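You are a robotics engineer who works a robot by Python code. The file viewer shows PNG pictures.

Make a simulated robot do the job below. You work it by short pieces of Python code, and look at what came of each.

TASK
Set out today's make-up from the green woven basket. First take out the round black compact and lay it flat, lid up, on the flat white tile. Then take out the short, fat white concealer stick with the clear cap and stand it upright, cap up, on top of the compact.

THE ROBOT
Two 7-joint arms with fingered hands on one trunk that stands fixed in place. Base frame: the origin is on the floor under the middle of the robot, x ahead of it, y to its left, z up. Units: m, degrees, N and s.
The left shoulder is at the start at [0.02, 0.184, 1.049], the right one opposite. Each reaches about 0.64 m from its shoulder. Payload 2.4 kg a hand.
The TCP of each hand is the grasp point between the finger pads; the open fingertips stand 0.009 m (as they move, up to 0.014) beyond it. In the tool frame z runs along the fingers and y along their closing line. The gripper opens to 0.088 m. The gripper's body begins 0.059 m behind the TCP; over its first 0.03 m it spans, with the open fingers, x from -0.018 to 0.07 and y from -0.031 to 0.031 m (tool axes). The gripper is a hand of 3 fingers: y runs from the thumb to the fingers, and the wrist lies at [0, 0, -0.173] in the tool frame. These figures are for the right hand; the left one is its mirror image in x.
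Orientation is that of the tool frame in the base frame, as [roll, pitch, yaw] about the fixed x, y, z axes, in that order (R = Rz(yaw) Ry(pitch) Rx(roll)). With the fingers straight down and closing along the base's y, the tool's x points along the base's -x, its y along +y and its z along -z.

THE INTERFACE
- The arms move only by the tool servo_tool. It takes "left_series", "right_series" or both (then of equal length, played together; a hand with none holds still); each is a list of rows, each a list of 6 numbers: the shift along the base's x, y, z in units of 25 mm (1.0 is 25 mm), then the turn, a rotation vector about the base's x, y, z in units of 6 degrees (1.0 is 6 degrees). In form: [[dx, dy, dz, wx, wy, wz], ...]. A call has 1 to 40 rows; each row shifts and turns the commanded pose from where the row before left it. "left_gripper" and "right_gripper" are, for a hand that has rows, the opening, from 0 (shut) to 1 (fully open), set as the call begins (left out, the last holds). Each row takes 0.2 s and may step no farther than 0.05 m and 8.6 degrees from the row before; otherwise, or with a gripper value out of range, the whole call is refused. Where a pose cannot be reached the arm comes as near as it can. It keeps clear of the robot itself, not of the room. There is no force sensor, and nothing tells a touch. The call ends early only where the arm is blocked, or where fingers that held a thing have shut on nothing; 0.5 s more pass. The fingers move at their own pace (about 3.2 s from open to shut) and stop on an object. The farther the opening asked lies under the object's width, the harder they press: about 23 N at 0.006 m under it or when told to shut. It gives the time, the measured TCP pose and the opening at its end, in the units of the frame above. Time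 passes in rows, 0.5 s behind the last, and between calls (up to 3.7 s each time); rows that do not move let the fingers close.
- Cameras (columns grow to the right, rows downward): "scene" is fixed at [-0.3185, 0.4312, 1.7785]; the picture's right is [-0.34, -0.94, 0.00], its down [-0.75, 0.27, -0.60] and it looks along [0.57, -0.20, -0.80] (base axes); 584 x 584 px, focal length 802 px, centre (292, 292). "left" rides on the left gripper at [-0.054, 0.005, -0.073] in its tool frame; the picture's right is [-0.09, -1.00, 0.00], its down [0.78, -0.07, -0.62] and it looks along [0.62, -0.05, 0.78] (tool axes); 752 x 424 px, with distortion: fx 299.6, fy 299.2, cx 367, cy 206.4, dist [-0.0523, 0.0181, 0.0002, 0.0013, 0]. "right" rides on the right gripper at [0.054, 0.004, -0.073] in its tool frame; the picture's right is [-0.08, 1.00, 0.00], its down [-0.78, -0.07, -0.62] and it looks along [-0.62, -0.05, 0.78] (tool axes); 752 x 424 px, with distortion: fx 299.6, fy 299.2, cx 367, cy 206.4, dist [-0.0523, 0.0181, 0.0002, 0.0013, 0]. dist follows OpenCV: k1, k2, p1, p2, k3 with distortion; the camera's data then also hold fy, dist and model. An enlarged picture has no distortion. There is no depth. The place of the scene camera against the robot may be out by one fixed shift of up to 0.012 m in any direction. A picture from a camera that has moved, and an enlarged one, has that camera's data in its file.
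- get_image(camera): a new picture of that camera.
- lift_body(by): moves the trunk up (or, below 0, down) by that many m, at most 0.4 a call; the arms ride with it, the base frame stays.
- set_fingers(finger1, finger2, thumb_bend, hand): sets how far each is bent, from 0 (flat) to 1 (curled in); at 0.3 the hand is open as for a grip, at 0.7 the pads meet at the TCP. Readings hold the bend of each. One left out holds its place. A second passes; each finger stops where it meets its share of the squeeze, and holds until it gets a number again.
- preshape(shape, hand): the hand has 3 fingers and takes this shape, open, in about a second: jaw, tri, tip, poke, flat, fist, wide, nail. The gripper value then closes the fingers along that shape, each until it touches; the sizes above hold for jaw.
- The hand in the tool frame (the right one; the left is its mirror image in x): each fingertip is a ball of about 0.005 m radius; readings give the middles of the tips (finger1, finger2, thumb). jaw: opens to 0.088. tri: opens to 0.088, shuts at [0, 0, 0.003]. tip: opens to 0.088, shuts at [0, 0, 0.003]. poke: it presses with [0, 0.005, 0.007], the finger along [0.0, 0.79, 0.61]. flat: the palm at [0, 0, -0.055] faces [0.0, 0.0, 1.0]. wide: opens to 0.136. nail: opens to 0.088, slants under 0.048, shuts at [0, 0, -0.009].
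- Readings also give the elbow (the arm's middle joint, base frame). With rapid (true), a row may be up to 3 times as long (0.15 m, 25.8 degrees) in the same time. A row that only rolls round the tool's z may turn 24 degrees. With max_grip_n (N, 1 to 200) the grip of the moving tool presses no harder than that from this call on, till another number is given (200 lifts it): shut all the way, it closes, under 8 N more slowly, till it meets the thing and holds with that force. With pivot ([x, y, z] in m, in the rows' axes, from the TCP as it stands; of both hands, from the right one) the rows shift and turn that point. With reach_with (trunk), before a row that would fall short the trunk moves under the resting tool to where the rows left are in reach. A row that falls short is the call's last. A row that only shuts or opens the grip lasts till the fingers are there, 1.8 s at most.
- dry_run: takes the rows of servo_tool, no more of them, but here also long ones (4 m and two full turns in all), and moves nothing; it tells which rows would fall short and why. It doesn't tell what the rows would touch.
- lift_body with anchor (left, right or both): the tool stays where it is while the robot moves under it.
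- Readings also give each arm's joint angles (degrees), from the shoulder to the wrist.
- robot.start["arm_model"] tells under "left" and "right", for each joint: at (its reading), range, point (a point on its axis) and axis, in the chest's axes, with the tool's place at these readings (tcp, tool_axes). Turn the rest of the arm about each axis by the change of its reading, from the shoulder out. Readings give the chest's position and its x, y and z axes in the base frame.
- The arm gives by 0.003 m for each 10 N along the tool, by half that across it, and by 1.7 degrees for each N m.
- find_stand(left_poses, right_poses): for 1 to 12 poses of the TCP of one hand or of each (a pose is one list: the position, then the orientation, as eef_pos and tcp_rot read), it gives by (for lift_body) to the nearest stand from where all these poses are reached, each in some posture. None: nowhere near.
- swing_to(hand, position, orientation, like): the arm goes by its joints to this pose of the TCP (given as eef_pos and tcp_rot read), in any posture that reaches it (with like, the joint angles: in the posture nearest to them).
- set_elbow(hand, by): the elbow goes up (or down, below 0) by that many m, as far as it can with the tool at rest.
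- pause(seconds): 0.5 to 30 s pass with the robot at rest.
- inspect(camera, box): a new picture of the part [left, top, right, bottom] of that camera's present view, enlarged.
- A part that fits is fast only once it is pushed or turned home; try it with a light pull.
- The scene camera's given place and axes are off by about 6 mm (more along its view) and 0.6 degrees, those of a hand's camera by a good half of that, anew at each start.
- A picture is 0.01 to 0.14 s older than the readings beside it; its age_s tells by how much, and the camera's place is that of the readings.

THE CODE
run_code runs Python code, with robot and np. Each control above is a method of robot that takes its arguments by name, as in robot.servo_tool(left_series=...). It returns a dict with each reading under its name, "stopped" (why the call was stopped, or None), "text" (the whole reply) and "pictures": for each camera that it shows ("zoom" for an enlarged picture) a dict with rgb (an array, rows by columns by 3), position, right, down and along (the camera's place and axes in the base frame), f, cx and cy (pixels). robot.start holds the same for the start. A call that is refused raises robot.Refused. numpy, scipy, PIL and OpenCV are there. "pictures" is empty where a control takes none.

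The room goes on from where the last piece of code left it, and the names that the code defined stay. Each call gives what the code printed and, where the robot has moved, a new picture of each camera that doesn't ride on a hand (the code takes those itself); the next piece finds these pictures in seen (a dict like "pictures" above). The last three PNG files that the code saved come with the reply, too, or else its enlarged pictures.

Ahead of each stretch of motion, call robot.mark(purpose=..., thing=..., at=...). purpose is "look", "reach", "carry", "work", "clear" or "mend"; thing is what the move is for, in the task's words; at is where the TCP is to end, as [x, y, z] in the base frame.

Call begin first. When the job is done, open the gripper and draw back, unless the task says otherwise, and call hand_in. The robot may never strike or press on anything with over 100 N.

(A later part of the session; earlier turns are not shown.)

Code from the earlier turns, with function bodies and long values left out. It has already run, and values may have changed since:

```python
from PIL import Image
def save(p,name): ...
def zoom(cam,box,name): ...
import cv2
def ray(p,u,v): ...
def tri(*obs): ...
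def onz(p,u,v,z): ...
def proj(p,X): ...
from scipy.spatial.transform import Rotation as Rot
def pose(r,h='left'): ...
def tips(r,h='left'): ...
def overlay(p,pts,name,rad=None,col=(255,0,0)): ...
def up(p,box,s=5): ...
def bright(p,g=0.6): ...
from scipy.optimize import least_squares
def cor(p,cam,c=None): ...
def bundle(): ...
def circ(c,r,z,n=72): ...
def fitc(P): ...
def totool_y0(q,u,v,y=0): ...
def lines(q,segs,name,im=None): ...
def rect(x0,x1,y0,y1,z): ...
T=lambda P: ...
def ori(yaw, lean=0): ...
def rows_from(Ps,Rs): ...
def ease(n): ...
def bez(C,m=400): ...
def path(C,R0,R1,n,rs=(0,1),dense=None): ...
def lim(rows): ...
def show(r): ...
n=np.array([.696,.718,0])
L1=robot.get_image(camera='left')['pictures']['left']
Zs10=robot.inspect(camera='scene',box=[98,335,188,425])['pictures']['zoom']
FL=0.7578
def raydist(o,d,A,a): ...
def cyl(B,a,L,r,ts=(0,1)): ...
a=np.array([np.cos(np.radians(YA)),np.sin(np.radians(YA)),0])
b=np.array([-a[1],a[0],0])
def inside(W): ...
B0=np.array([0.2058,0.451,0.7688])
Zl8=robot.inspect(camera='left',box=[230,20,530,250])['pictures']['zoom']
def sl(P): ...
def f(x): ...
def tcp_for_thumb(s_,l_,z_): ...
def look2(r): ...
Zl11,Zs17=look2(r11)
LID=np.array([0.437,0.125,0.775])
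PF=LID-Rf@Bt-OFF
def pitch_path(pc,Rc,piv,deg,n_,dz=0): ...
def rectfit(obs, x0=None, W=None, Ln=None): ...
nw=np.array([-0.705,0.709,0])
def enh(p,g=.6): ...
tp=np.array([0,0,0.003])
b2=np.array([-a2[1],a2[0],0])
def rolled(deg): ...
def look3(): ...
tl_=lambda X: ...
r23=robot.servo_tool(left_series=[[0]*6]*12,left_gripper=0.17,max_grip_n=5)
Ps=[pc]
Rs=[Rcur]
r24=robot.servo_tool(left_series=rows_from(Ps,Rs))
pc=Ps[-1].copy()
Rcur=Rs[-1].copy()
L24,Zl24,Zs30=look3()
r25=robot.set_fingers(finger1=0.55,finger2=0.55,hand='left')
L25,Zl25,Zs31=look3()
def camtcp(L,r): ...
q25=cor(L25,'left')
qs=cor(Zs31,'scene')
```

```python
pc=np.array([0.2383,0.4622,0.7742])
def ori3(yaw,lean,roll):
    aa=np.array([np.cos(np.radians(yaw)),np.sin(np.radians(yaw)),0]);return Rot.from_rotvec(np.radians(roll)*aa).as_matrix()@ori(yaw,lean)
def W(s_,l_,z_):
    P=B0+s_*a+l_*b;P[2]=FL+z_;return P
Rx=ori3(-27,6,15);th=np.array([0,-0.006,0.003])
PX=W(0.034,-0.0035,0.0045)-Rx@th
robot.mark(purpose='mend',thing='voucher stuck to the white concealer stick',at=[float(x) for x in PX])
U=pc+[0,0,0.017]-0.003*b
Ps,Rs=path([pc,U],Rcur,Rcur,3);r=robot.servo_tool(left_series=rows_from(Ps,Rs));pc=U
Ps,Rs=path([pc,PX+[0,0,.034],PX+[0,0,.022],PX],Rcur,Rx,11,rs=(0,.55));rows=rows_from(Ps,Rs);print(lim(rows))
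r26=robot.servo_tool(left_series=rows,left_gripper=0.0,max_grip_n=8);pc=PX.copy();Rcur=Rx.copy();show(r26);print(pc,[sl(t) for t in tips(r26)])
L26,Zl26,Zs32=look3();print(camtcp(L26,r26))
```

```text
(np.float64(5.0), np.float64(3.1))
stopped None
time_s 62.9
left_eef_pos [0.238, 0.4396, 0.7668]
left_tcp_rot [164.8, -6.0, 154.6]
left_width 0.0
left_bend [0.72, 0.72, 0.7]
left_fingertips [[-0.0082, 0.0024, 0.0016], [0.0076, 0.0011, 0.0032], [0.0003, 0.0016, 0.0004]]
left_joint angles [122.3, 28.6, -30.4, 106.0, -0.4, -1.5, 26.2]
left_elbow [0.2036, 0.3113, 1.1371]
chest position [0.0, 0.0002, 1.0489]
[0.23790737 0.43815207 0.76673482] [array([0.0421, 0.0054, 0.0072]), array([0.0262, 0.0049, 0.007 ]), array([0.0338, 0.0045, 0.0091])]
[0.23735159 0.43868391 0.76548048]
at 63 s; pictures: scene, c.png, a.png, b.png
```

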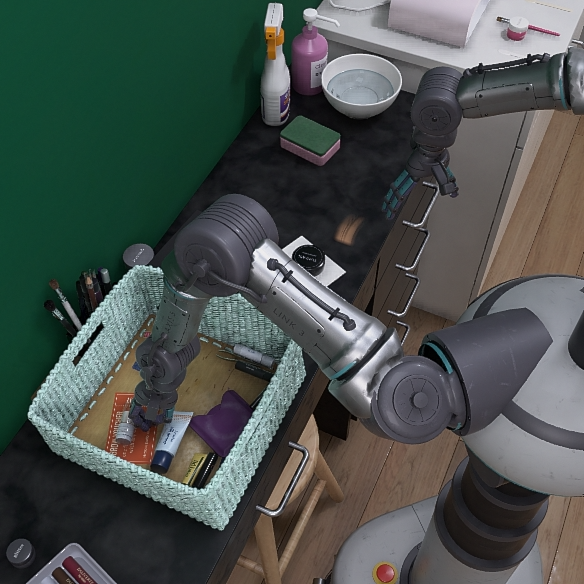

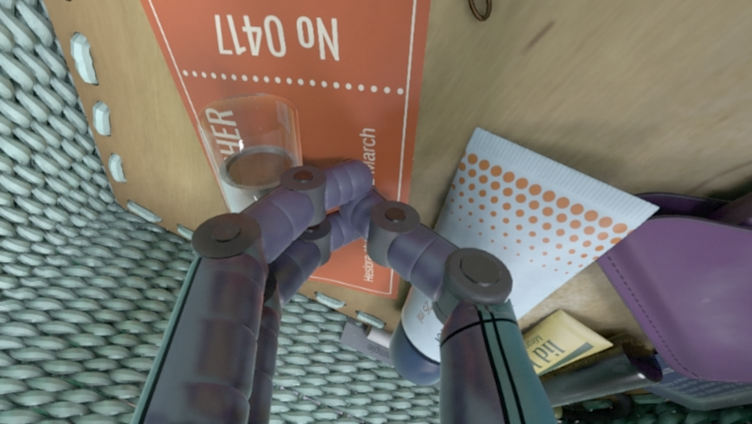

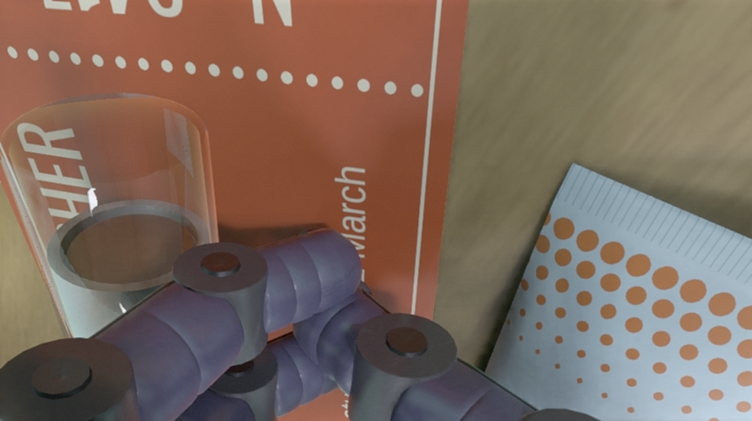

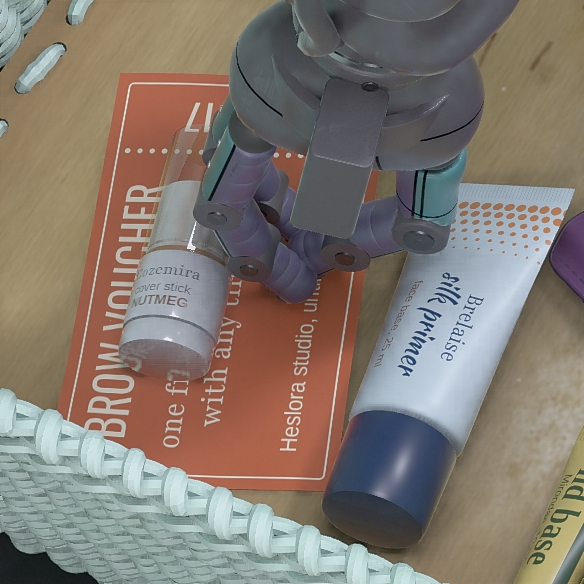

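```python
r27=robot.set_fingers(thumb_bend=0.66,hand='left');print(r27['left_bend'],r27['left_fingertips'],r27['left_eef_pos'],[sl(t) for t in tips(r27)])
r28=robot.set_fingers(finger1=0.6,finger2=0.6,hand='left');show(r28);print([sl(t) for t in tips(r28)])
L28,Zl28,Zs33=look3()
```

```text
[0.75, 0.75, 0.68] [[-0.008, -0.0022, 0.0012], [0.0076, -0.0031, 0.0012], [0.0004, -0.0062, 0.0011]] [0.2371, 0.4404, 0.7671] [array([0.0406, 0.0013, 0.0067]), array([0.0251, 0.0007, 0.0081]), array([ 0.0321, -0.0025,  0.0067])]
stopped None
time_s 65.1
left_eef_pos [0.2371, 0.4403, 0.7676]
left_tcp_rot [164.8, -6.0, 154.6]
left_width 0.0061
left_bend [0.63, 0.65, 0.67]
left_fingertips [[-0.0077, 0.0125, 0.0057], [0.0078, 0.0105, 0.003], [0.0, -0.0065, 0.0006]]
left_joint angles [122.5, 28.5, -30.5, 106.0, -0.5, -1.6, 26.2]
left_elbow [0.2043, 0.3076, 1.1413]
chest position [-0.0002, -0.0, 1.049]
[array([0.0406, 0.0165, 0.0068]), array([0.0254, 0.0142, 0.0105]), array([ 0.0326, -0.003 ,  0.0075])]
at 66 s; pictures: scene, c.png, a.png, b.png
```

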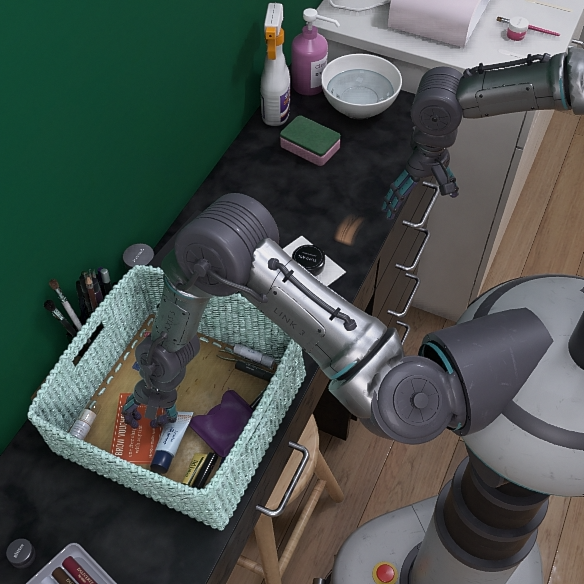

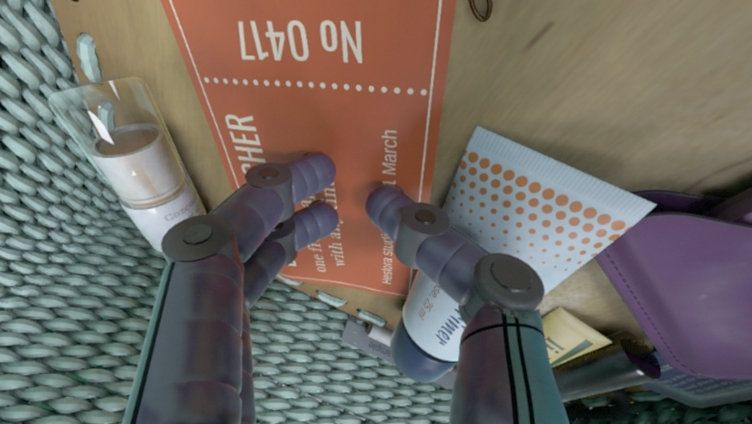

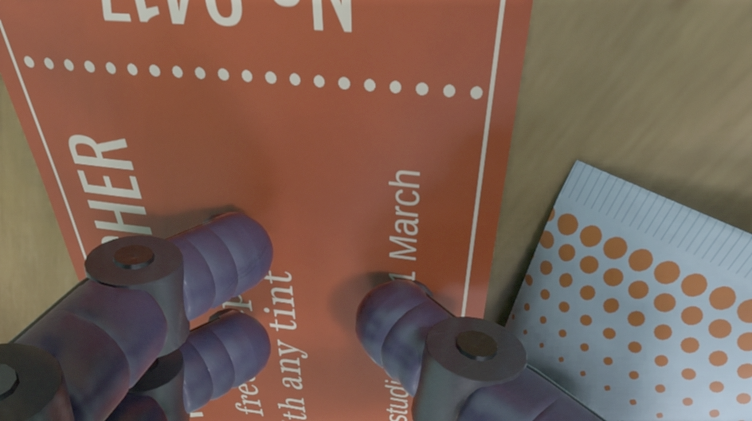

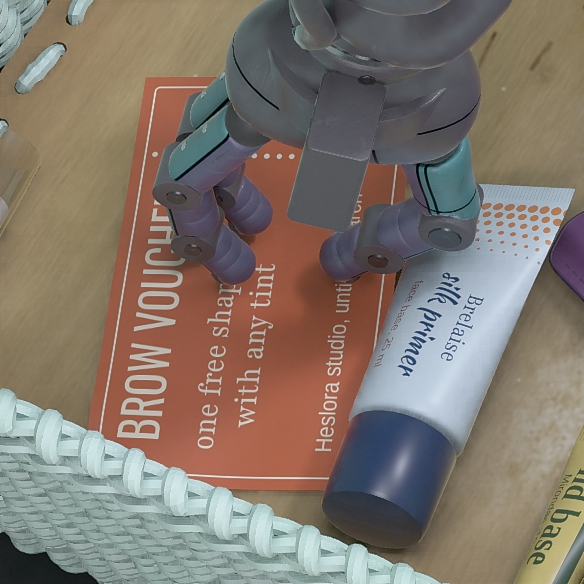

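```python
Zs34=robot.inspect(camera='scene',box=[50,385,125,460])['pictures']['zoom'];save(bright(Zs34,.7),'a.png')
Zl29=robot.inspect(camera='left',box=[20,50,260,270])['pictures']['zoom'];save(bright(Zl29,.7),'b.png')
Zs35=robot.inspect(camera='scene',box=[15,300,235,520])['pictures']['zoom'];save(bright(Zs35,.7),'c.png')
```

```text
at 66 s; pictures: a.png, b.png, c.png
```

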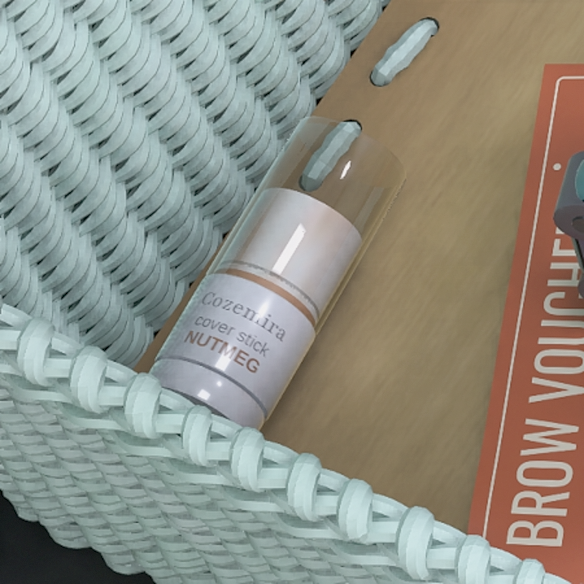

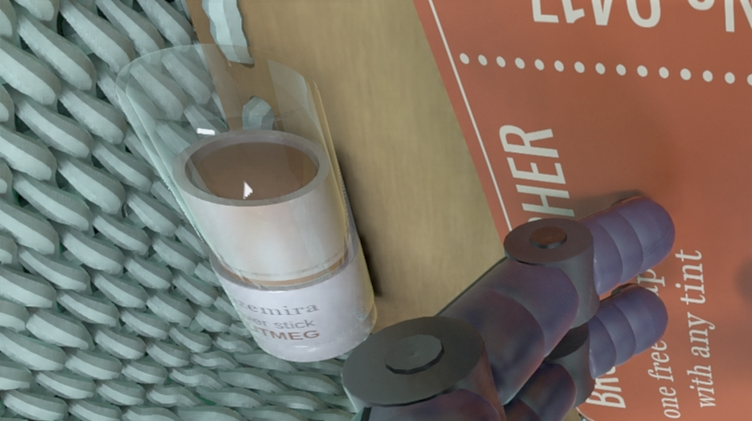

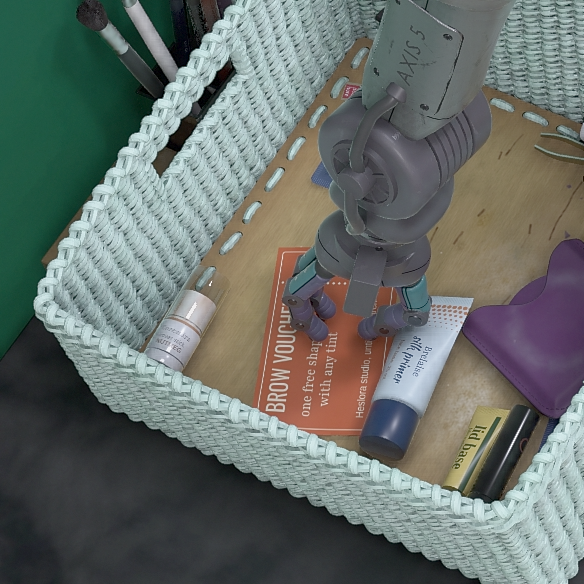

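```python
qs=cor(Zs34,'scene');ql=cor(Zl29,'left')
sil3=[(qs,150,372),(qs,262,428),(qs,207,275),(qs,318,330),(qs,290,140),(qs,403,185),(ql,215,275),(ql,375,300),(ql,122,110),(ql,325,115)]
def fitlying(sil,x0):
    def f(x):
        aa=np.array([np.cos(x[1]),np.sin(x[1]),0]);A=np.array(x0)+x[0]*np.array([-aa[1],aa[0],0]);A[2]=FL+.011
        return [raydist(*ray(q,u,v),A,aa)-.011 for q,u,v in sil]
    s=least_squares(f,[0,-0.75],x_scale=[.001,.01]);aa=np.array([np.cos(s.x[1]),np.sin(s.x[1]),0]);A=np.array(x0)+s.x[0]*np.array([-aa[1],aa[0],0])
    print(A.round(4),np.degrees(s.x[1]).round(1),(s.fun*1000).round(1));return A,aa
A,aa=fitlying(sil3,onz(qs,262,302,FL+.011))
fitlying(sil3[:6],A);fitlying(sil3[6:],A)
print('n of axis',A@n,sl(A))
print('cap end',onz(qs,356,142,FL+.011).round(4),onz(ql,218,88,FL+.011).round(4))
print('base',onz(ql,310,318,FL+.011).round(4),(onz(ql,310,318,FL+.011)@nw).round(4))
print('ring top',onz(qs,267,285,FL+.0215).round(4))
print('far wall foot scene',[(onz(qs,u,v,FL)@n).round(4) for u,v in [(392,0),(345,65),(310,115),(195,280),(137,365)]])
print('far wall foot hand',[(onz(ql,u,v,FL)@n).round(4) for u,v in [(186,2),(200,50),(225,115)]])
q35=cor(Zs35,'scene')
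print('rim',[(onz(q35,u,v,0.872)@n).round(4) for u,v in [(50,285),(130,160),(225,25)]],[(onz(q35,u,v,0.872)@nw).round(4) for u,v in [(70,322),(260,420),(440,500)]])
```

```text
[0.2664 0.5236 0.7688] -40.6 [-0.3  0.2 -0.2 -0.  -0.5  0.1  0.8 -0.3  0.6 -0.2]
[0.2663 0.5235 0.7688] -40.7 [-0.1 -0.   0.  -0.2 -0.3 -0.2]
[0.2669 0.5242 0.7688] -40.7 [0.5 0.2 0.3 0.3]
n of axis 0.5613863222563888 [0.0253 0.0911 0.011 ]
cap end [0.2927 0.5013 0.7688] [0.2908 0.5049 0.7688]
base [0.2483 0.5429 0.7688] 0.2098
ring top [0.2633 0.5213 0.7793]
far wall foot scene [np.float64(0.5789), np.float64(0.5794), np.float64(0.5796), np.float64(0.5801), np.float64(0.5801)]
far wall foot hand [np.float64(0.5799), np.float64(0.5806), np.float64(0.5804)]
rim [np.float64(0.583), np.float64(0.5876), np.float64(0.589)] [np.float64(0.2393), np.float64(0.2436), np.float64(0.2422)]
at 66 s; pictures: none, as the robot has not moved
```

```python
pc=(pc+np.array(r26['left_eef_pos'])+camtcp(L26,r26))/3
bb=np.array([-aa[1],aa[0],0]);YB=-40.6
Ry_=ori3(YB,15,32);GP=A-0.002*aa
Mq=GP-0.004*bb;Mq[2]=FL+0.0155;PY=Mq-Ry_@tp
HY=PY+[0,0,0.012]-0.001*bb
robot.mark(purpose='reach',thing='white concealer stick',at=[float(x) for x in PY])
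U=pc+[0,0,0.012];Ps,Rs=path([pc,U],Rcur,Rcur,3);r=robot.servo_tool(left_series=rows_from(Ps,Rs));print(r['left_eef_pos'],U);pc=(U+np.array(r['left_eef_pos']))/2
Ps,Rs=path([pc,pc+[0,0,.02]+0.02*bb,HY+[0,0,.022]-0.008*bb,HY],Rcur,Ry_,11,rs=(0,.75));rows=rows_from(Ps,Rs);print(lim(rows))
r30=robot.servo_tool(left_series=rows,left_gripper=0.25);pc=HY.copy();Rcur=Ry_.copy();show(r30)
def su(P):P=np.array(P);return np.array([(P-GP)@aa,(P-GP)@bb,P[2]-FL]).round(4)
print(pc,[su(t) for t in tips(r30)])
def look4(r):
    L=robot.get_image(camera='left')['pictures']['left']
    lines(cor(bright(L,.7),'left'),[(c,'red') for c in cyl(A-0.0263*aa,aa,.057,.011,(0,1))],'c.png')
    zl=robot.inspect(camera='left',box=[200,50,560,280])['pictures']['zoom'];save(bright(zl,.7),'a.png')
    zs=robot.inspect(camera='scene',box=[55,365,165,475])['pictures']['zoom'];save(bright(zs,.7),'b.png');print('camtcp',camtcp(L,r).round(4));return L,zl,zs
L30,Zl30,Zs36=look4(r30)
```

```text
[0.2374, 0.4405, 0.7784] [0.23775299 0.43881199 0.77833843]
(np.float64(10.3), np.float64(3.1))
stopped None
time_s 69.1
left_eef_pos [0.2623, 0.5203, 0.7882]
left_tcp_rot [147.1, -12.9, 147.7]
left_width 0.0209
left_bend [0.6, 0.6, 0.6]
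left_fingertips [[-0.0068, 0.0164, 0.0041], [0.0085, 0.016, 0.0036], [0.0002, -0.0171, 0.0022]]
left_joint angles [114.6, 25.6, -37.2, 97.1, -1.9, 9.6, 23.6]
left_elbow [0.2186, 0.3023, 1.1167]
chest position [0.0, 0.0002, 1.0489]
[0.26122229 0.51946808 0.78775745] [array([0.0065, 0.0118, 0.0342]), array([-0.0081,  0.009 ,  0.0378]), array([ 0.0003, -0.0186,  0.0196])]
camtcp [0.2606 0.5199 0.7885]
at 69 s; pictures: scene, c.png, a.png, b.png
```

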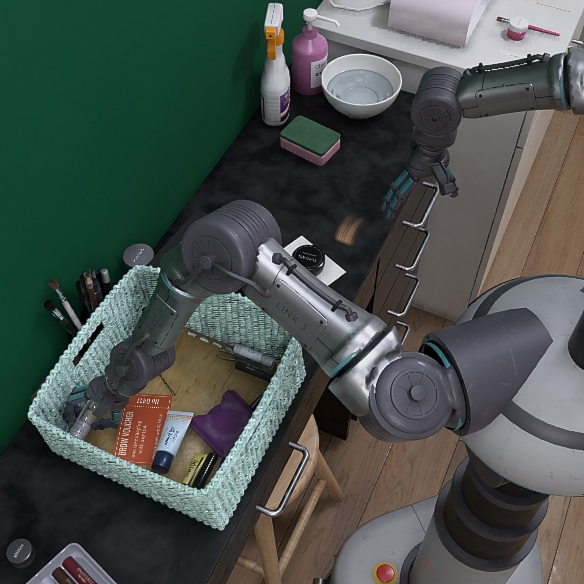

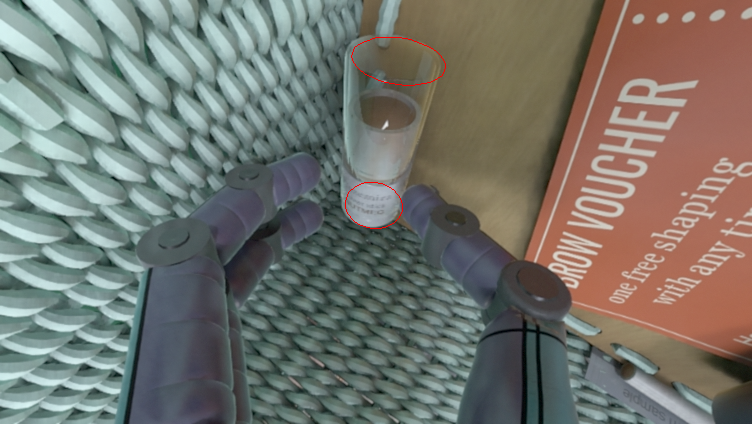

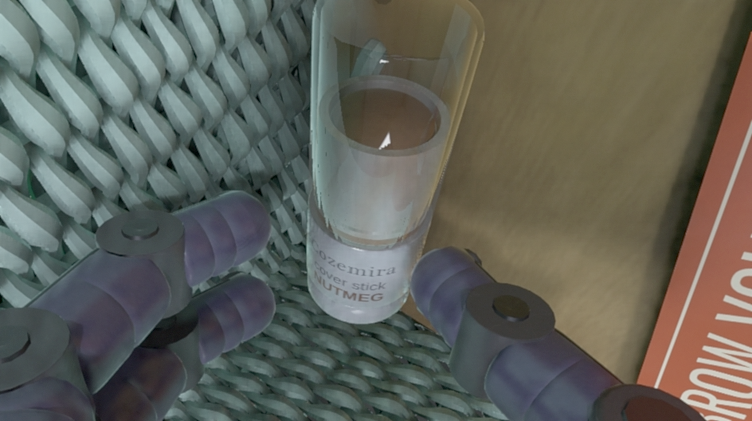

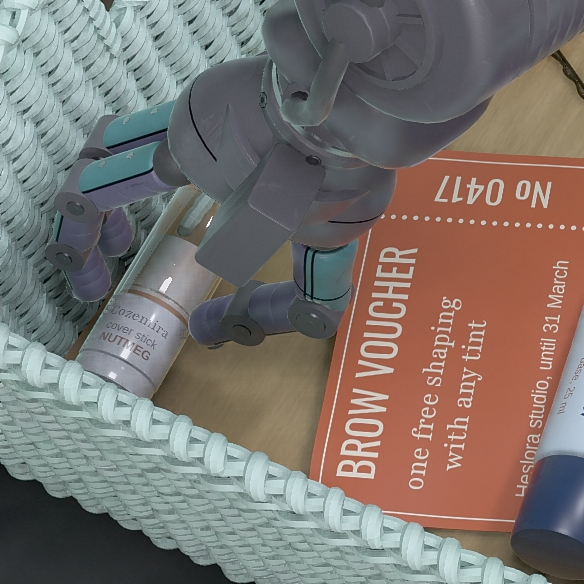

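```python
q=cor(L30,'left');ql=cor(Zl30,'left');ct=camtcp(L30,r30)
print('tips',[su(t-np.array(r30['left_eef_pos'])+ct) for t in tips(r30)])
print('wall foot',[su(onz(q,u,v,FL)) for u,v in [(363,2),(359,34)]])
A2,aa2=fitlying([(ql,306,285),(ql,411,285),(ql,308,200),(ql,438,205),(ql,312,40),(ql,481,50)],A);print(su(A2))
qs=cor(Zs36,'scene');overlay(cor(bright(Zs36,.7),'scene'),tips(r30)-np.array(r30['left_eef_pos'])+ct,'a.png',.005)
overlay(cor(bright(Zl30,.7),'left'),tips(r30)-np.array(r30['left_eef_pos'])+ct,'b.png',.005)
```

```text
tips [array([0.0054, 0.0104, 0.0345]), array([-0.0092,  0.0076,  0.0381]), array([-0.0008, -0.02  ,  0.0199])]
wall foot [array([0.0375, 0.0177, 0.    ]), array([0.0293, 0.0183, 0.    ])]
[0.2674 0.5248 0.7688] -40.9 [0.3 0.2 0.4 0.7 0.5 0.2]
[0.002  0.0015 0.011 ]
at 69 s; pictures: a.png, b.png
```

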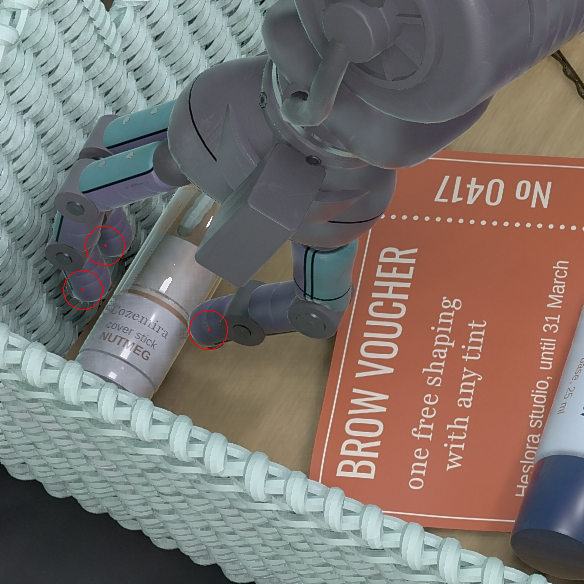

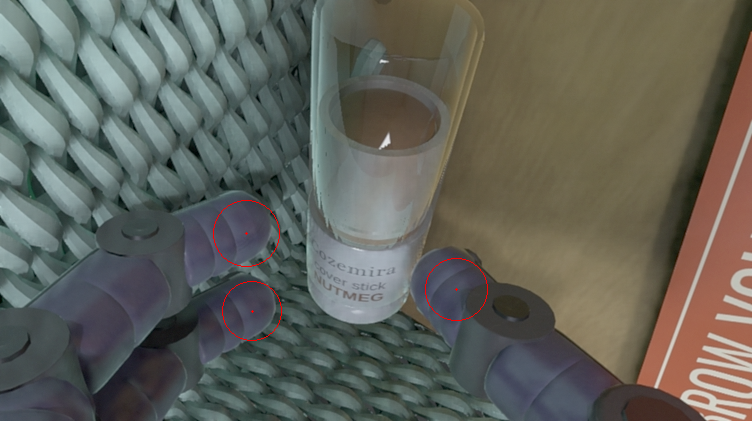

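```python
U=pc+0.0016*bb+[0,0,-0.0128]
Ps,Rs=path([pc,pc+0.0016*bb+[0,0,-.005],U],Rcur,Rcur,5);r31=robot.servo_tool(left_series=rows_from(Ps,Rs));pc=U.copy();print(r31['left_eef_pos'],pc,[su(t) for t in tips(r31)])
r32=robot.servo_tool(left_series=[[0]*6],left_gripper=0.0,max_grip_n=3);show(r32);print([su(t) for t in tips(r32)])
L32,Zl32,Zs37=look4(r32)
```

```text
[0.2621, 0.5208, 0.7752] [0.26226388 0.52068261 0.77495745] [array([0.008 , 0.0096, 0.0213]), array([-0.0086,  0.0092,  0.0248]), array([ 0.0005, -0.0176,  0.0062])]
stopped None
time_s 71.3
left_eef_pos [0.2623, 0.5211, 0.7748]
left_tcp_rot [147.0, -12.7, 147.8]
left_width 0.0191
left_bend [0.62, 0.63, 0.62]
left_fingertips [[-0.0084, 0.0144, 0.0023], [0.0076, 0.013, 0.003], [-0.0001, -0.0147, 0.0021]]
left_joint angles [111.1, 26.5, -35.7, 94.5, -1.2, 10.2, 24.0]
left_elbow [0.2233, 0.307, 1.1058]
chest position [-0.0003, -0.0001, 1.0489]
[array([0.008 , 0.01  , 0.0209]), array([-0.0076,  0.0069,  0.0231]), array([ 0.0001, -0.016 ,  0.0074])]
camtcp [0.2614 0.5204 0.7753]
at 71 s; pictures: scene, c.png, a.png, b.png
```

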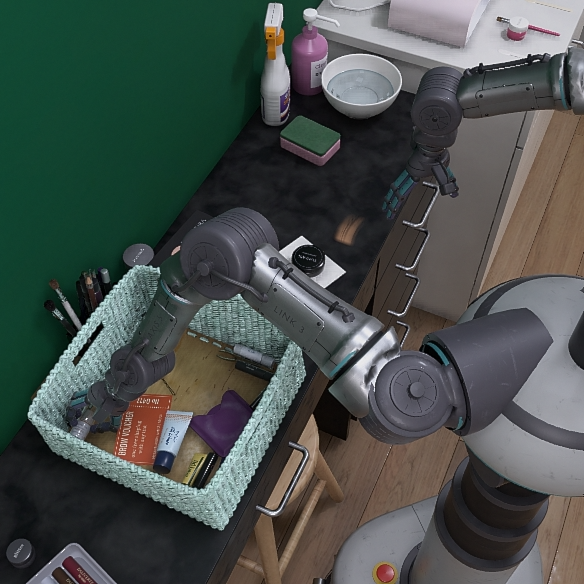

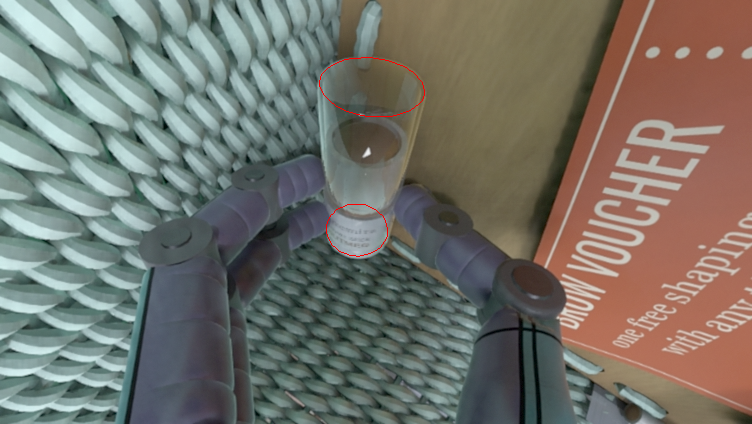

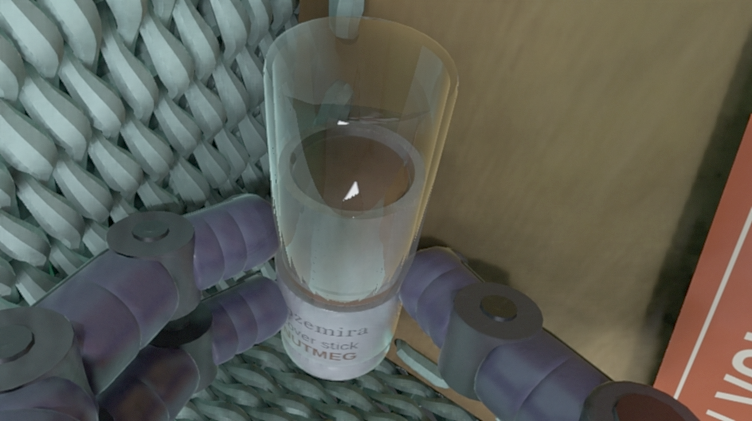

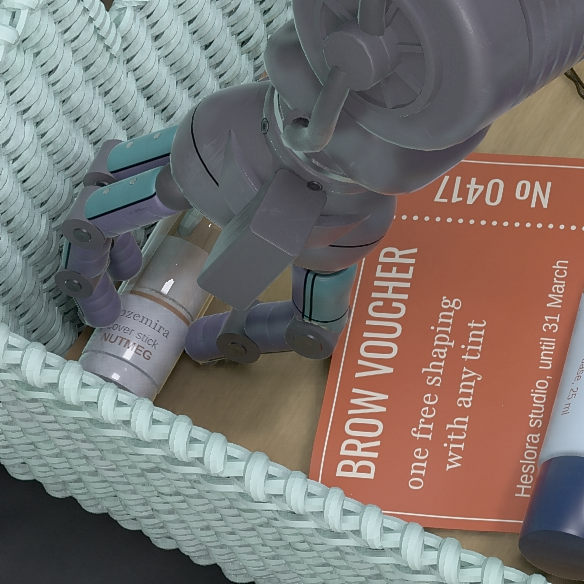

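```python
U=pc-0.012*bb+[0,0,0.003]+0.002*aa
robot.mark(purpose='carry',thing='white concealer stick',at=[float(x) for x in PF])
Ps,Rs=path([pc,pc-0.004*bb+[0,0,.002],U],Rcur,Rcur,6);r33=robot.servo_tool(left_series=rows_from(Ps,Rs),left_gripper=0.0,max_grip_n=6);pc=U.copy();show(r33);print([su(t) for t in tips(r33)])
L33,Zl33,Zs38=look4(r33)
Image.fromarray(np.vstack([bright(z,.7)['rgb'] for z in (Zl32,Zl33)])).save('a.png')
```

```text
stopped None
time_s 72.9
left_eef_pos [0.2553, 0.5103, 0.7778]
left_tcp_rot [147.0, -12.8, 147.8]
left_width 0.0176
left_bend [0.62, 0.63, 0.62]
left_fingertips [[-0.0077, 0.0144, 0.0029], [0.0076, 0.013, 0.003], [-0.0014, -0.0138, 0.0018]]
left_joint angles [112.5, 24.7, -36.2, 99.4, -0.6, 12.9, 24.2]
left_elbow [0.2221, 0.299, 1.1121]
chest position [0.0, 0.0002, 1.0489]
[array([ 0.0089, -0.0026,  0.0236]), array([-0.0059, -0.0059,  0.0261]), array([ 0.0032, -0.0279,  0.0109])]
camtcp [0.2561 0.5092 0.7777]
at 73 s; pictures: scene, c.png, b.png, a.png
```

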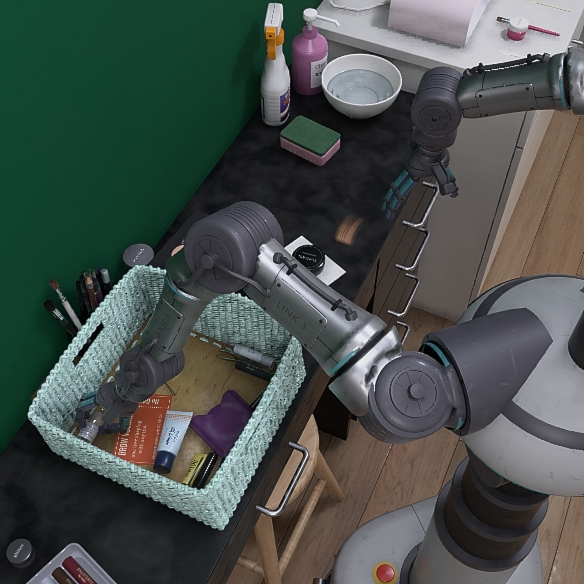

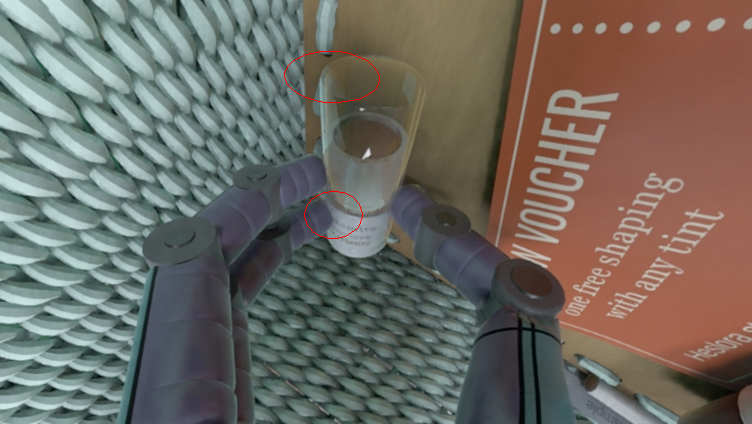

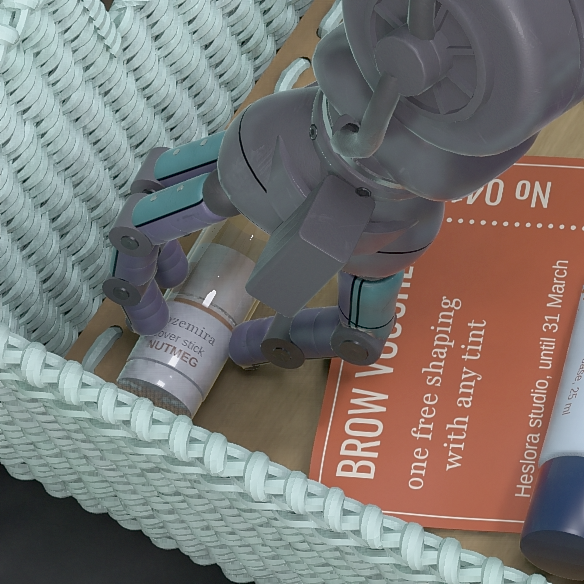

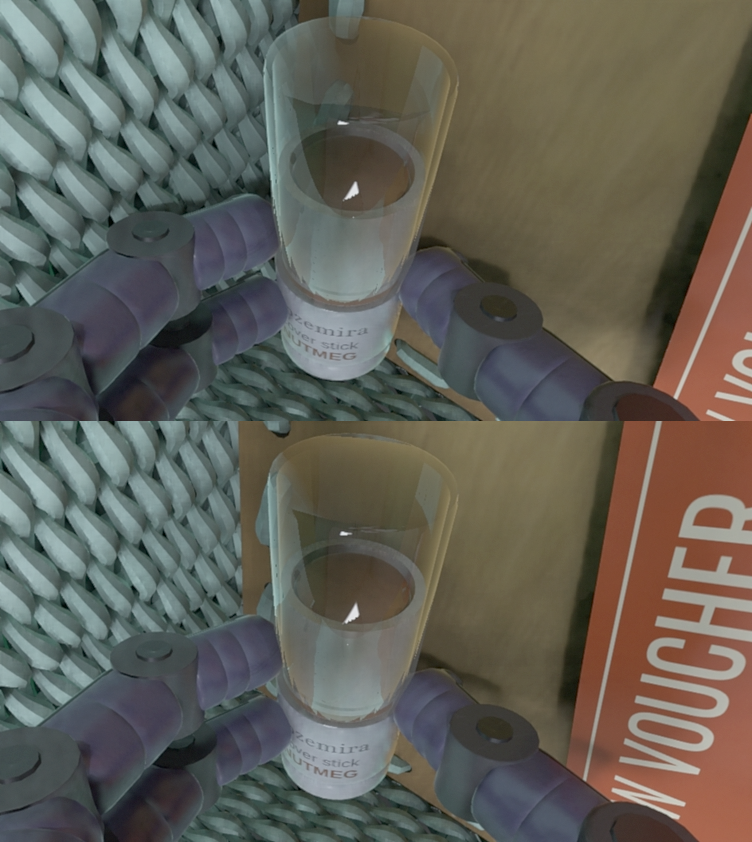

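```python
zA=robot.inspect(camera='left',box=[190,45,560,270])['pictures']['zoom']
r34=robot.pause(seconds=1.5)
zB=robot.inspect(camera='left',box=[190,45,560,270])['pictures']['zoom']
def shift(zA,zB,box):
    g=lambda z:cv2.cvtColor(np.asarray(z['rgb']).astype('uint8'),cv2.COLOR_RGB2GRAY)[box[1]:box[3],box[0]:box[2]].astype('float32')
    return np.round(cv2.phaseCorrelate(g(zA),g(zB))[0],2)
print(shift(zA,zB,(300,310,390,380)),shift(zA,zB,(300,125,430,235)),r34['left_width'])
save(enh(zB,.8),'a.png')
zc=robot.inspect(camera='scene',box=[65,395,125,455])['pictures']['zoom'];save(enh(zc,.8),'b.png')
```

```text
[ 0.01 -0.01] [0.52 0.02] 0.0176
at 74 s; pictures: scene, a.png, b.png
```

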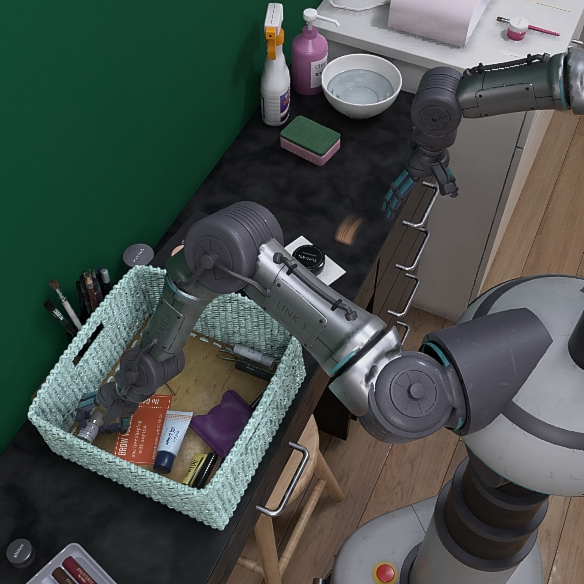

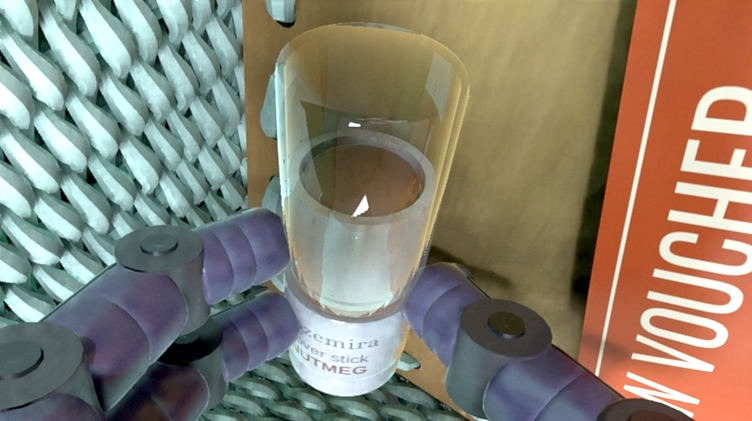

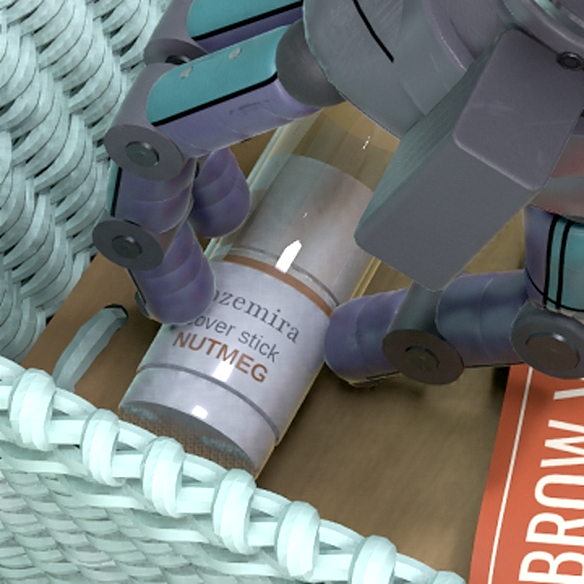

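```python
ql=cor(zB,'left');qs=cor(zc,'scene');Rt=pose(r34)[1];ct=camtcp(zB,r34)
def fitaxis(sil,P0,d0,rad=None):
    u=np.cross(d0,[0.1,0.2,1] if abs(d0[2])<.9 else [0,1,0]);u/=np.linalg.norm(u);w=np.cross(d0,u)
    def g(x):
        d=d0+x[2]*u+x[3]*w;return P0+x[0]*u+x[1]*w,d/np.linalg.norm(d)
    def f(x):
        P,d=g(x);return [raydist(*ray(q,uu,vv),P,d)-(rad or x[4]) for q,uu,vv in sil]+[(x[4]-.011)*.01]
    s=least_squares(f,[0,0,0,0,.011],x_scale=[.001,.001,.01,.01,.001]);print((s.fun*1000).round(2),s.x[4].round(4));return g(s.x)
silh=[(ql,289,350),(ql,403,358),(ql,286,270),(ql,427,262),(ql,280,170),(ql,445,180),(ql,276,80),(ql,469,95)]
sils=[(qs,120,408),(qs,262,470),(qs,160,333),(qs,312,388),(qs,225,222),(qs,262,155),(qs,378,272)]
P0=GP-0.013*bb+[0,0,.003]
for S,rad in ((silh,.0112),(silh+sils,None)):
    P,d=fitaxis(S,P0,aa,rad);print(su(P),d.round(3),'tool',(Rt.T@(P-ct)).round(4),(Rt.T@d).round(3))
# base: top of the base rim in the scene, and its outline in the hand camera
def along_at(q,u,v,P,d,r,near=True):
    o,dd=ray(q,u,v);oo=o-P;op=oo-d*(oo@d);dp=dd-d*(dd@d);A_=dp@dp;B_=op@dp;C_=op@op-r*r;D=max(B_*B_-A_*C_,0)
    t=(-B_-np.sqrt(D))/A_;return (oo+t*dd)@d
print('base at',along_at(qs,200,423,P,d,.0108),along_at(ql,345,397,P,d,.0108),'ring',along_at(qs,285,280,P,d,.011),along_at(ql,347,321,P,d,.011))
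```

```text
[ 0.05  0.02 -0.11  0.06  0.05 -0.23 -0.    0.14  0.  ] 0.011
[ 0.     -0.0127  0.0131] [ 0.778 -0.627 -0.034] tool [0.0012 0.0009 0.009 ] [-0.976  0.004 -0.22 ]
[ 0.2  -1.01  0.02 -0.58  0.14 -0.62  0.07 -0.1  -0.01  0.1   0.17  0.85
 -0.29 -0.29  1.35 -0.  ] 0.0106
[ 0.     -0.0155  0.0172] [ 0.794 -0.605 -0.063] tool [0.0025 0.0007 0.0042] [-0.983  0.011 -0.182]
base at -0.02429270421937496 -0.011755586583003264 ring 9.325282568173301e-05 0.008258730107041928
at 74 s; pictures: none, as the robot has not moved
```

```python
at=np.array([-np.cos(np.radians(13.8)),0.003,-np.sin(np.radians(13.8))]);at/=np.linalg.norm(at)
Bt=np.array([0.0012,0.0005,0.0085])-0.0245*at
def upright(heading,at):
    R=ori(heading,-76);v=R@at;ax_=np.cross(v,[0,0,1]);return Rot.from_rotvec(ax_/np.linalg.norm(ax_)*np.arcsin(np.linalg.norm(ax_))).as_matrix()@R
Rf=upright(20,at);PF=LID-Rf@Bt;print(PF)
robot.mark(purpose='carry',thing='white concealer stick',at=[float(x) for x in PF])
r35=robot.lift_body(by=0.10);show(r35);print(r35['right_eef_pos'])
zC=robot.inspect(camera='left',box=[190,45,560,270])['pictures']['zoom'];save(bright(zC,.7),'a.png');print(shift(zB,zC,(300,310,390,380)))
pc=(pc+[0,0,.1]+np.array(r35['left_eef_pos'])+camtcp(zC,r35))/3
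H4=PF+[0,0,0.04];N=32
C=[pc,pc+[-.003,-.012,.06],[0.29,0.40,0.985],[0.37,0.24,0.985],H4+[-.005,0.0,.12],H4+[0,0,.05],H4]
Ps,Rs=path(C,Rcur,Rf,N,rs=(0.08,0.9));rowsC=rows_from(Ps,Rs);print(lim(rowsC))
for P,R in list(zip(Ps,Rs))[::2]:print(P.round(3),(P-0.173*R[:,2]).round(3))
pr,Rr=pose(r35,'right')
Pr,Rrs=path([pr,pr+[0,-0.14,-0.10]],Rr,Rr,15);rowsR=rows_from(Pr,Rrs);rowsR+=[[0]*6]*(N-len(rowsR))
print(robot.dry_run(left_series=rowsC+rows_from([H4,PF],[Rf,Rf]),right_series=rowsR+[[0]*6])['text'])
```

```text
[0.42968645 0.12179576 0.80269138]
stopped None
time_s 76.2
left_eef_pos [0.2568, 0.5109, 0.8757]
left_tcp_rot [147.0, -12.7, 147.9]
left_width 0.0176
left_bend [0.62, 0.63, 0.62]
left_fingertips [[-0.0077, 0.0144, 0.0029], [0.0076, 0.013, 0.003], [-0.0014, -0.0138, 0.0018]]
left_joint angles [112.0, 24.4, -36.5, 99.2, -2.5, 13.0, 26.5]
left_elbow [0.2241, 0.2945, 1.2081]
chest position [-0.0002, 0.0005, 1.1491]
[0.3252, 0.0081, 1.0712]
[0.04 0.06]
(np.float64(19.9), np.float64(4.4))
[0.256 0.51  0.876] [0.232 0.414 1.018]
[0.256 0.508 0.884] [0.232 0.412 1.026]
[0.258 0.497 0.903] [0.235 0.401 1.045]
[0.266 0.473 0.924] [0.234 0.381 1.067]
[0.279 0.441 0.941] [0.231 0.357 1.084]
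[0.294 0.406 0.952] [0.23  0.329 1.093]
[0.31 0.37 0.96] [0.23  0.299 1.096]
[0.326 0.334 0.964] [0.231 0.269 1.092]
[0.343 0.298 0.964] [0.233 0.237 1.084]
[0.36  0.262 0.962] [0.237 0.205 1.07 ]
[0.377 0.226 0.957] [0.242 0.171 1.05 ]
[0.393 0.191 0.946] [0.249 0.137 1.025]
[0.409 0.159 0.929] [0.258 0.104 0.992]
[0.422 0.134 0.903] [0.265 0.077 0.948]
[0.428 0.124 0.872] [0.271 0.066 0.914]
[0.43  0.122 0.85 ] [0.272 0.064 0.892]
[0.43  0.122 0.843] [0.272 0.064 0.884]
every row is in reach
left fingertips at the last pose, as now bent (base frame): [[0.428, 0.137, 0.811], [0.425, 0.135, 0.795], [0.435, 0.11, 0.803]]
right fingertips at the last pose, as now bent (base frame): [[0.318, -0.084, 0.969], [0.334, -0.084, 0.969], [0.326, -0.183, 0.97]]
at 76 s; pictures: scene, a.png
```

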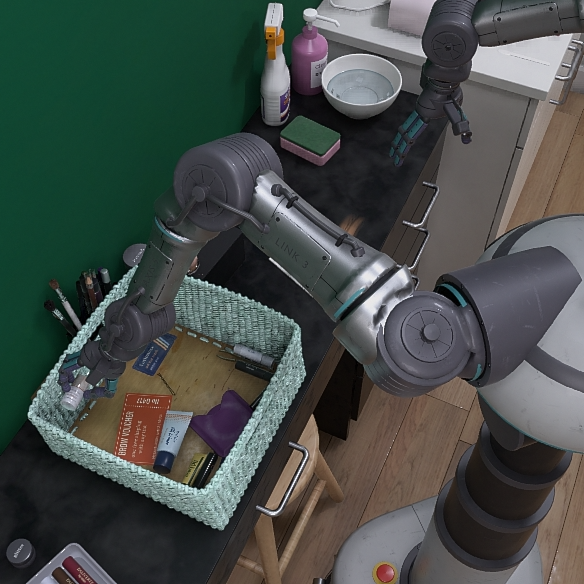

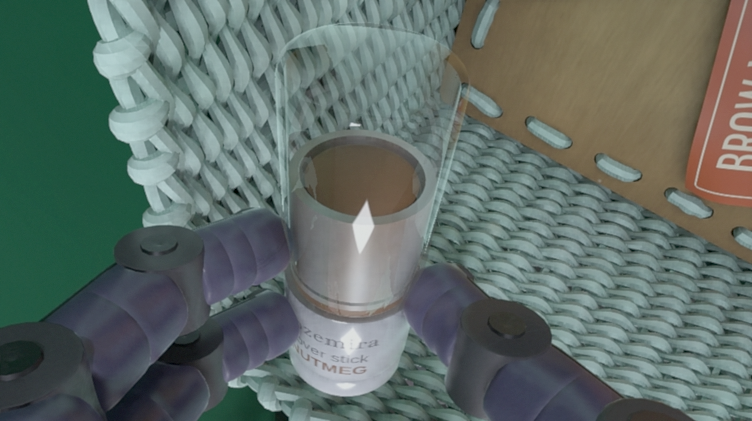

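```python
r36=robot.servo_tool(left_series=rowsC,right_series=rowsR);show(r36);pc=H4.copy();Rcur=Rf.copy();print(pc,r36['right_eef_pos'])
L36=robot.get_image(camera='left')['pictures']['left'];print(camtcp(L36,r36))
zD=robot.inspect(camera='left',box=[190,45,560,270])['pictures']['zoom'];print(shift(zB,zD,(300,310,390,380)))
R36=robot.get_image(camera='right')['pictures']['right']
P_,R_=pose(r36);Bw=P_+R_@Bt;dw=R_@at
segs=[(c,'red') for c in cyl(Bw,dw,.057,.011,(0,1))]+[(circ(LID,.0219,.775),'yellow')]
lines(cor(bright(L36,.7),'left'),segs,'a.png')
u,v=proj(cor(R36,'right'),Bw)[0];print(u,v)
Zr2=robot.inspect(camera='right',box=[int(u-80),int(v-55),min(752,int(u+80)),int(v+55)])['pictures']['zoom'];save(bright(Zr2,.7),'b.png')
Zs39=robot.inspect(camera='scene',box=[260,195,360,295])['pictures']['zoom'];save(bright(Zs39,.7),'c.png')
```

```text
stopped None
time_s 82.8
left_eef_pos [0.4296, 0.1213, 0.8435]
left_tcp_rot [179.0, 76.2, -160.9]
left_width 0.0171
left_bend [0.63, 0.64, 0.62]
left_fingertips [[-0.008, 0.0128, 0.0031], [0.0083, 0.0124, 0.0034], [-0.0004, -0.0147, 0.0026]]
left_joint angles [82.7, -9.6, 17.6, 81.1, 30.4, 84.0, 72.6]
left_elbow [0.2468, 0.1366, 1.0921]
chest position [-0.0002, 0.0002, 1.149]
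[0.42968645 0.12179576 0.84269138] [0.3249, -0.1339, 0.9727]
[0.4301072  0.12008662 0.84402764]
[ 6.11 -1.1 ]
651.3222358440548 174.21186090528442
at 83 s; pictures: scene, a.png, b.png, c.png
```

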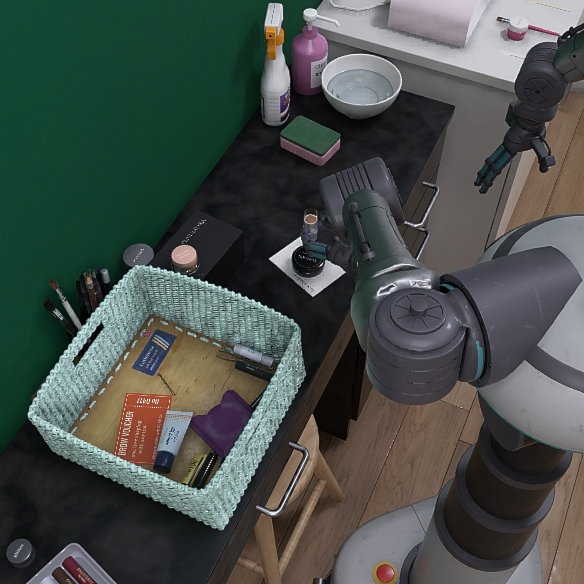

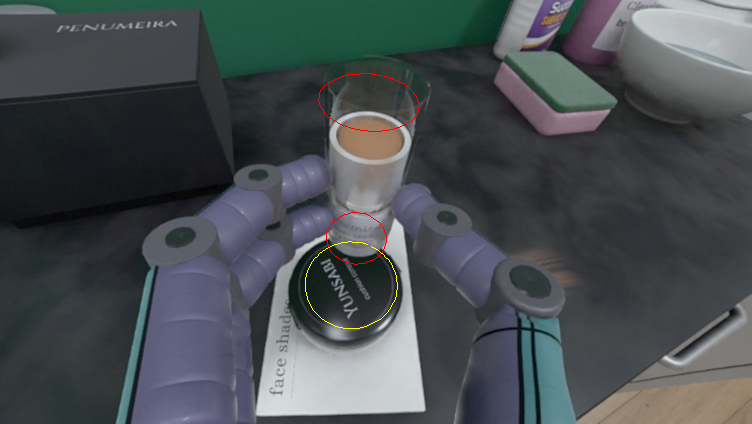

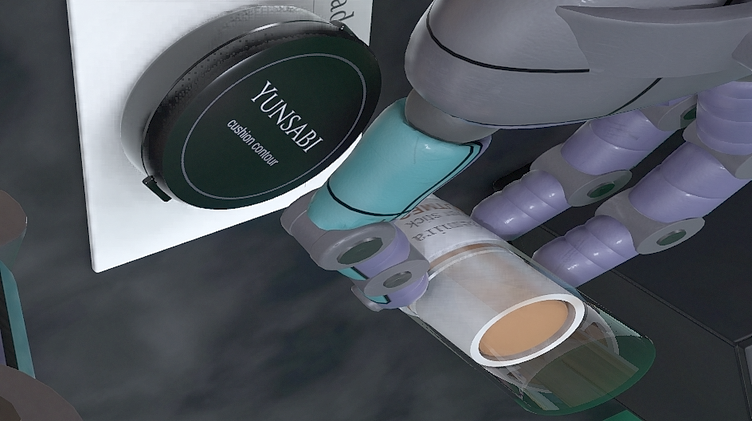

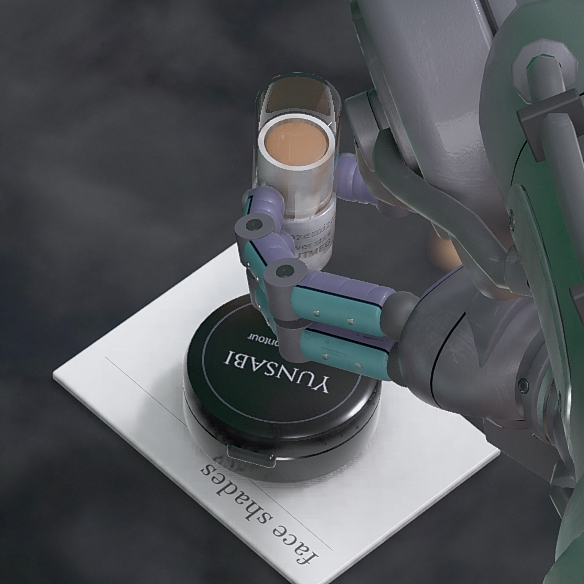

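```python
zD=robot.inspect(camera='left',box=[190,45,560,270])['pictures']['zoom']
def big(p,box,s,name,g=.7):
    im=Image.fromarray(bright(p,g)['rgb']).crop(box);im=im.resize((im.width*s,im.height*s),Image.BICUBIC);im.save(name)
    q=dict(p);q['rgb']=np.asarray(im);q['f']=p['f']*s;q['cx']=(p['cx']-box[0])*s;q['cy']=(p['cy']-box[1])*s;return q
bD=big(zD,(240,10,510,415),2,'a.png')
Zs40=robot.inspect(camera='scene',box=[283,200,338,255])['pictures']['zoom'];save(bright(Zs40,.7),'b.png')
bR=big(Zr2,(260,150,680,421),2,'c.png')
```

```text
at 83 s; pictures: a.png, b.png, c.png
```

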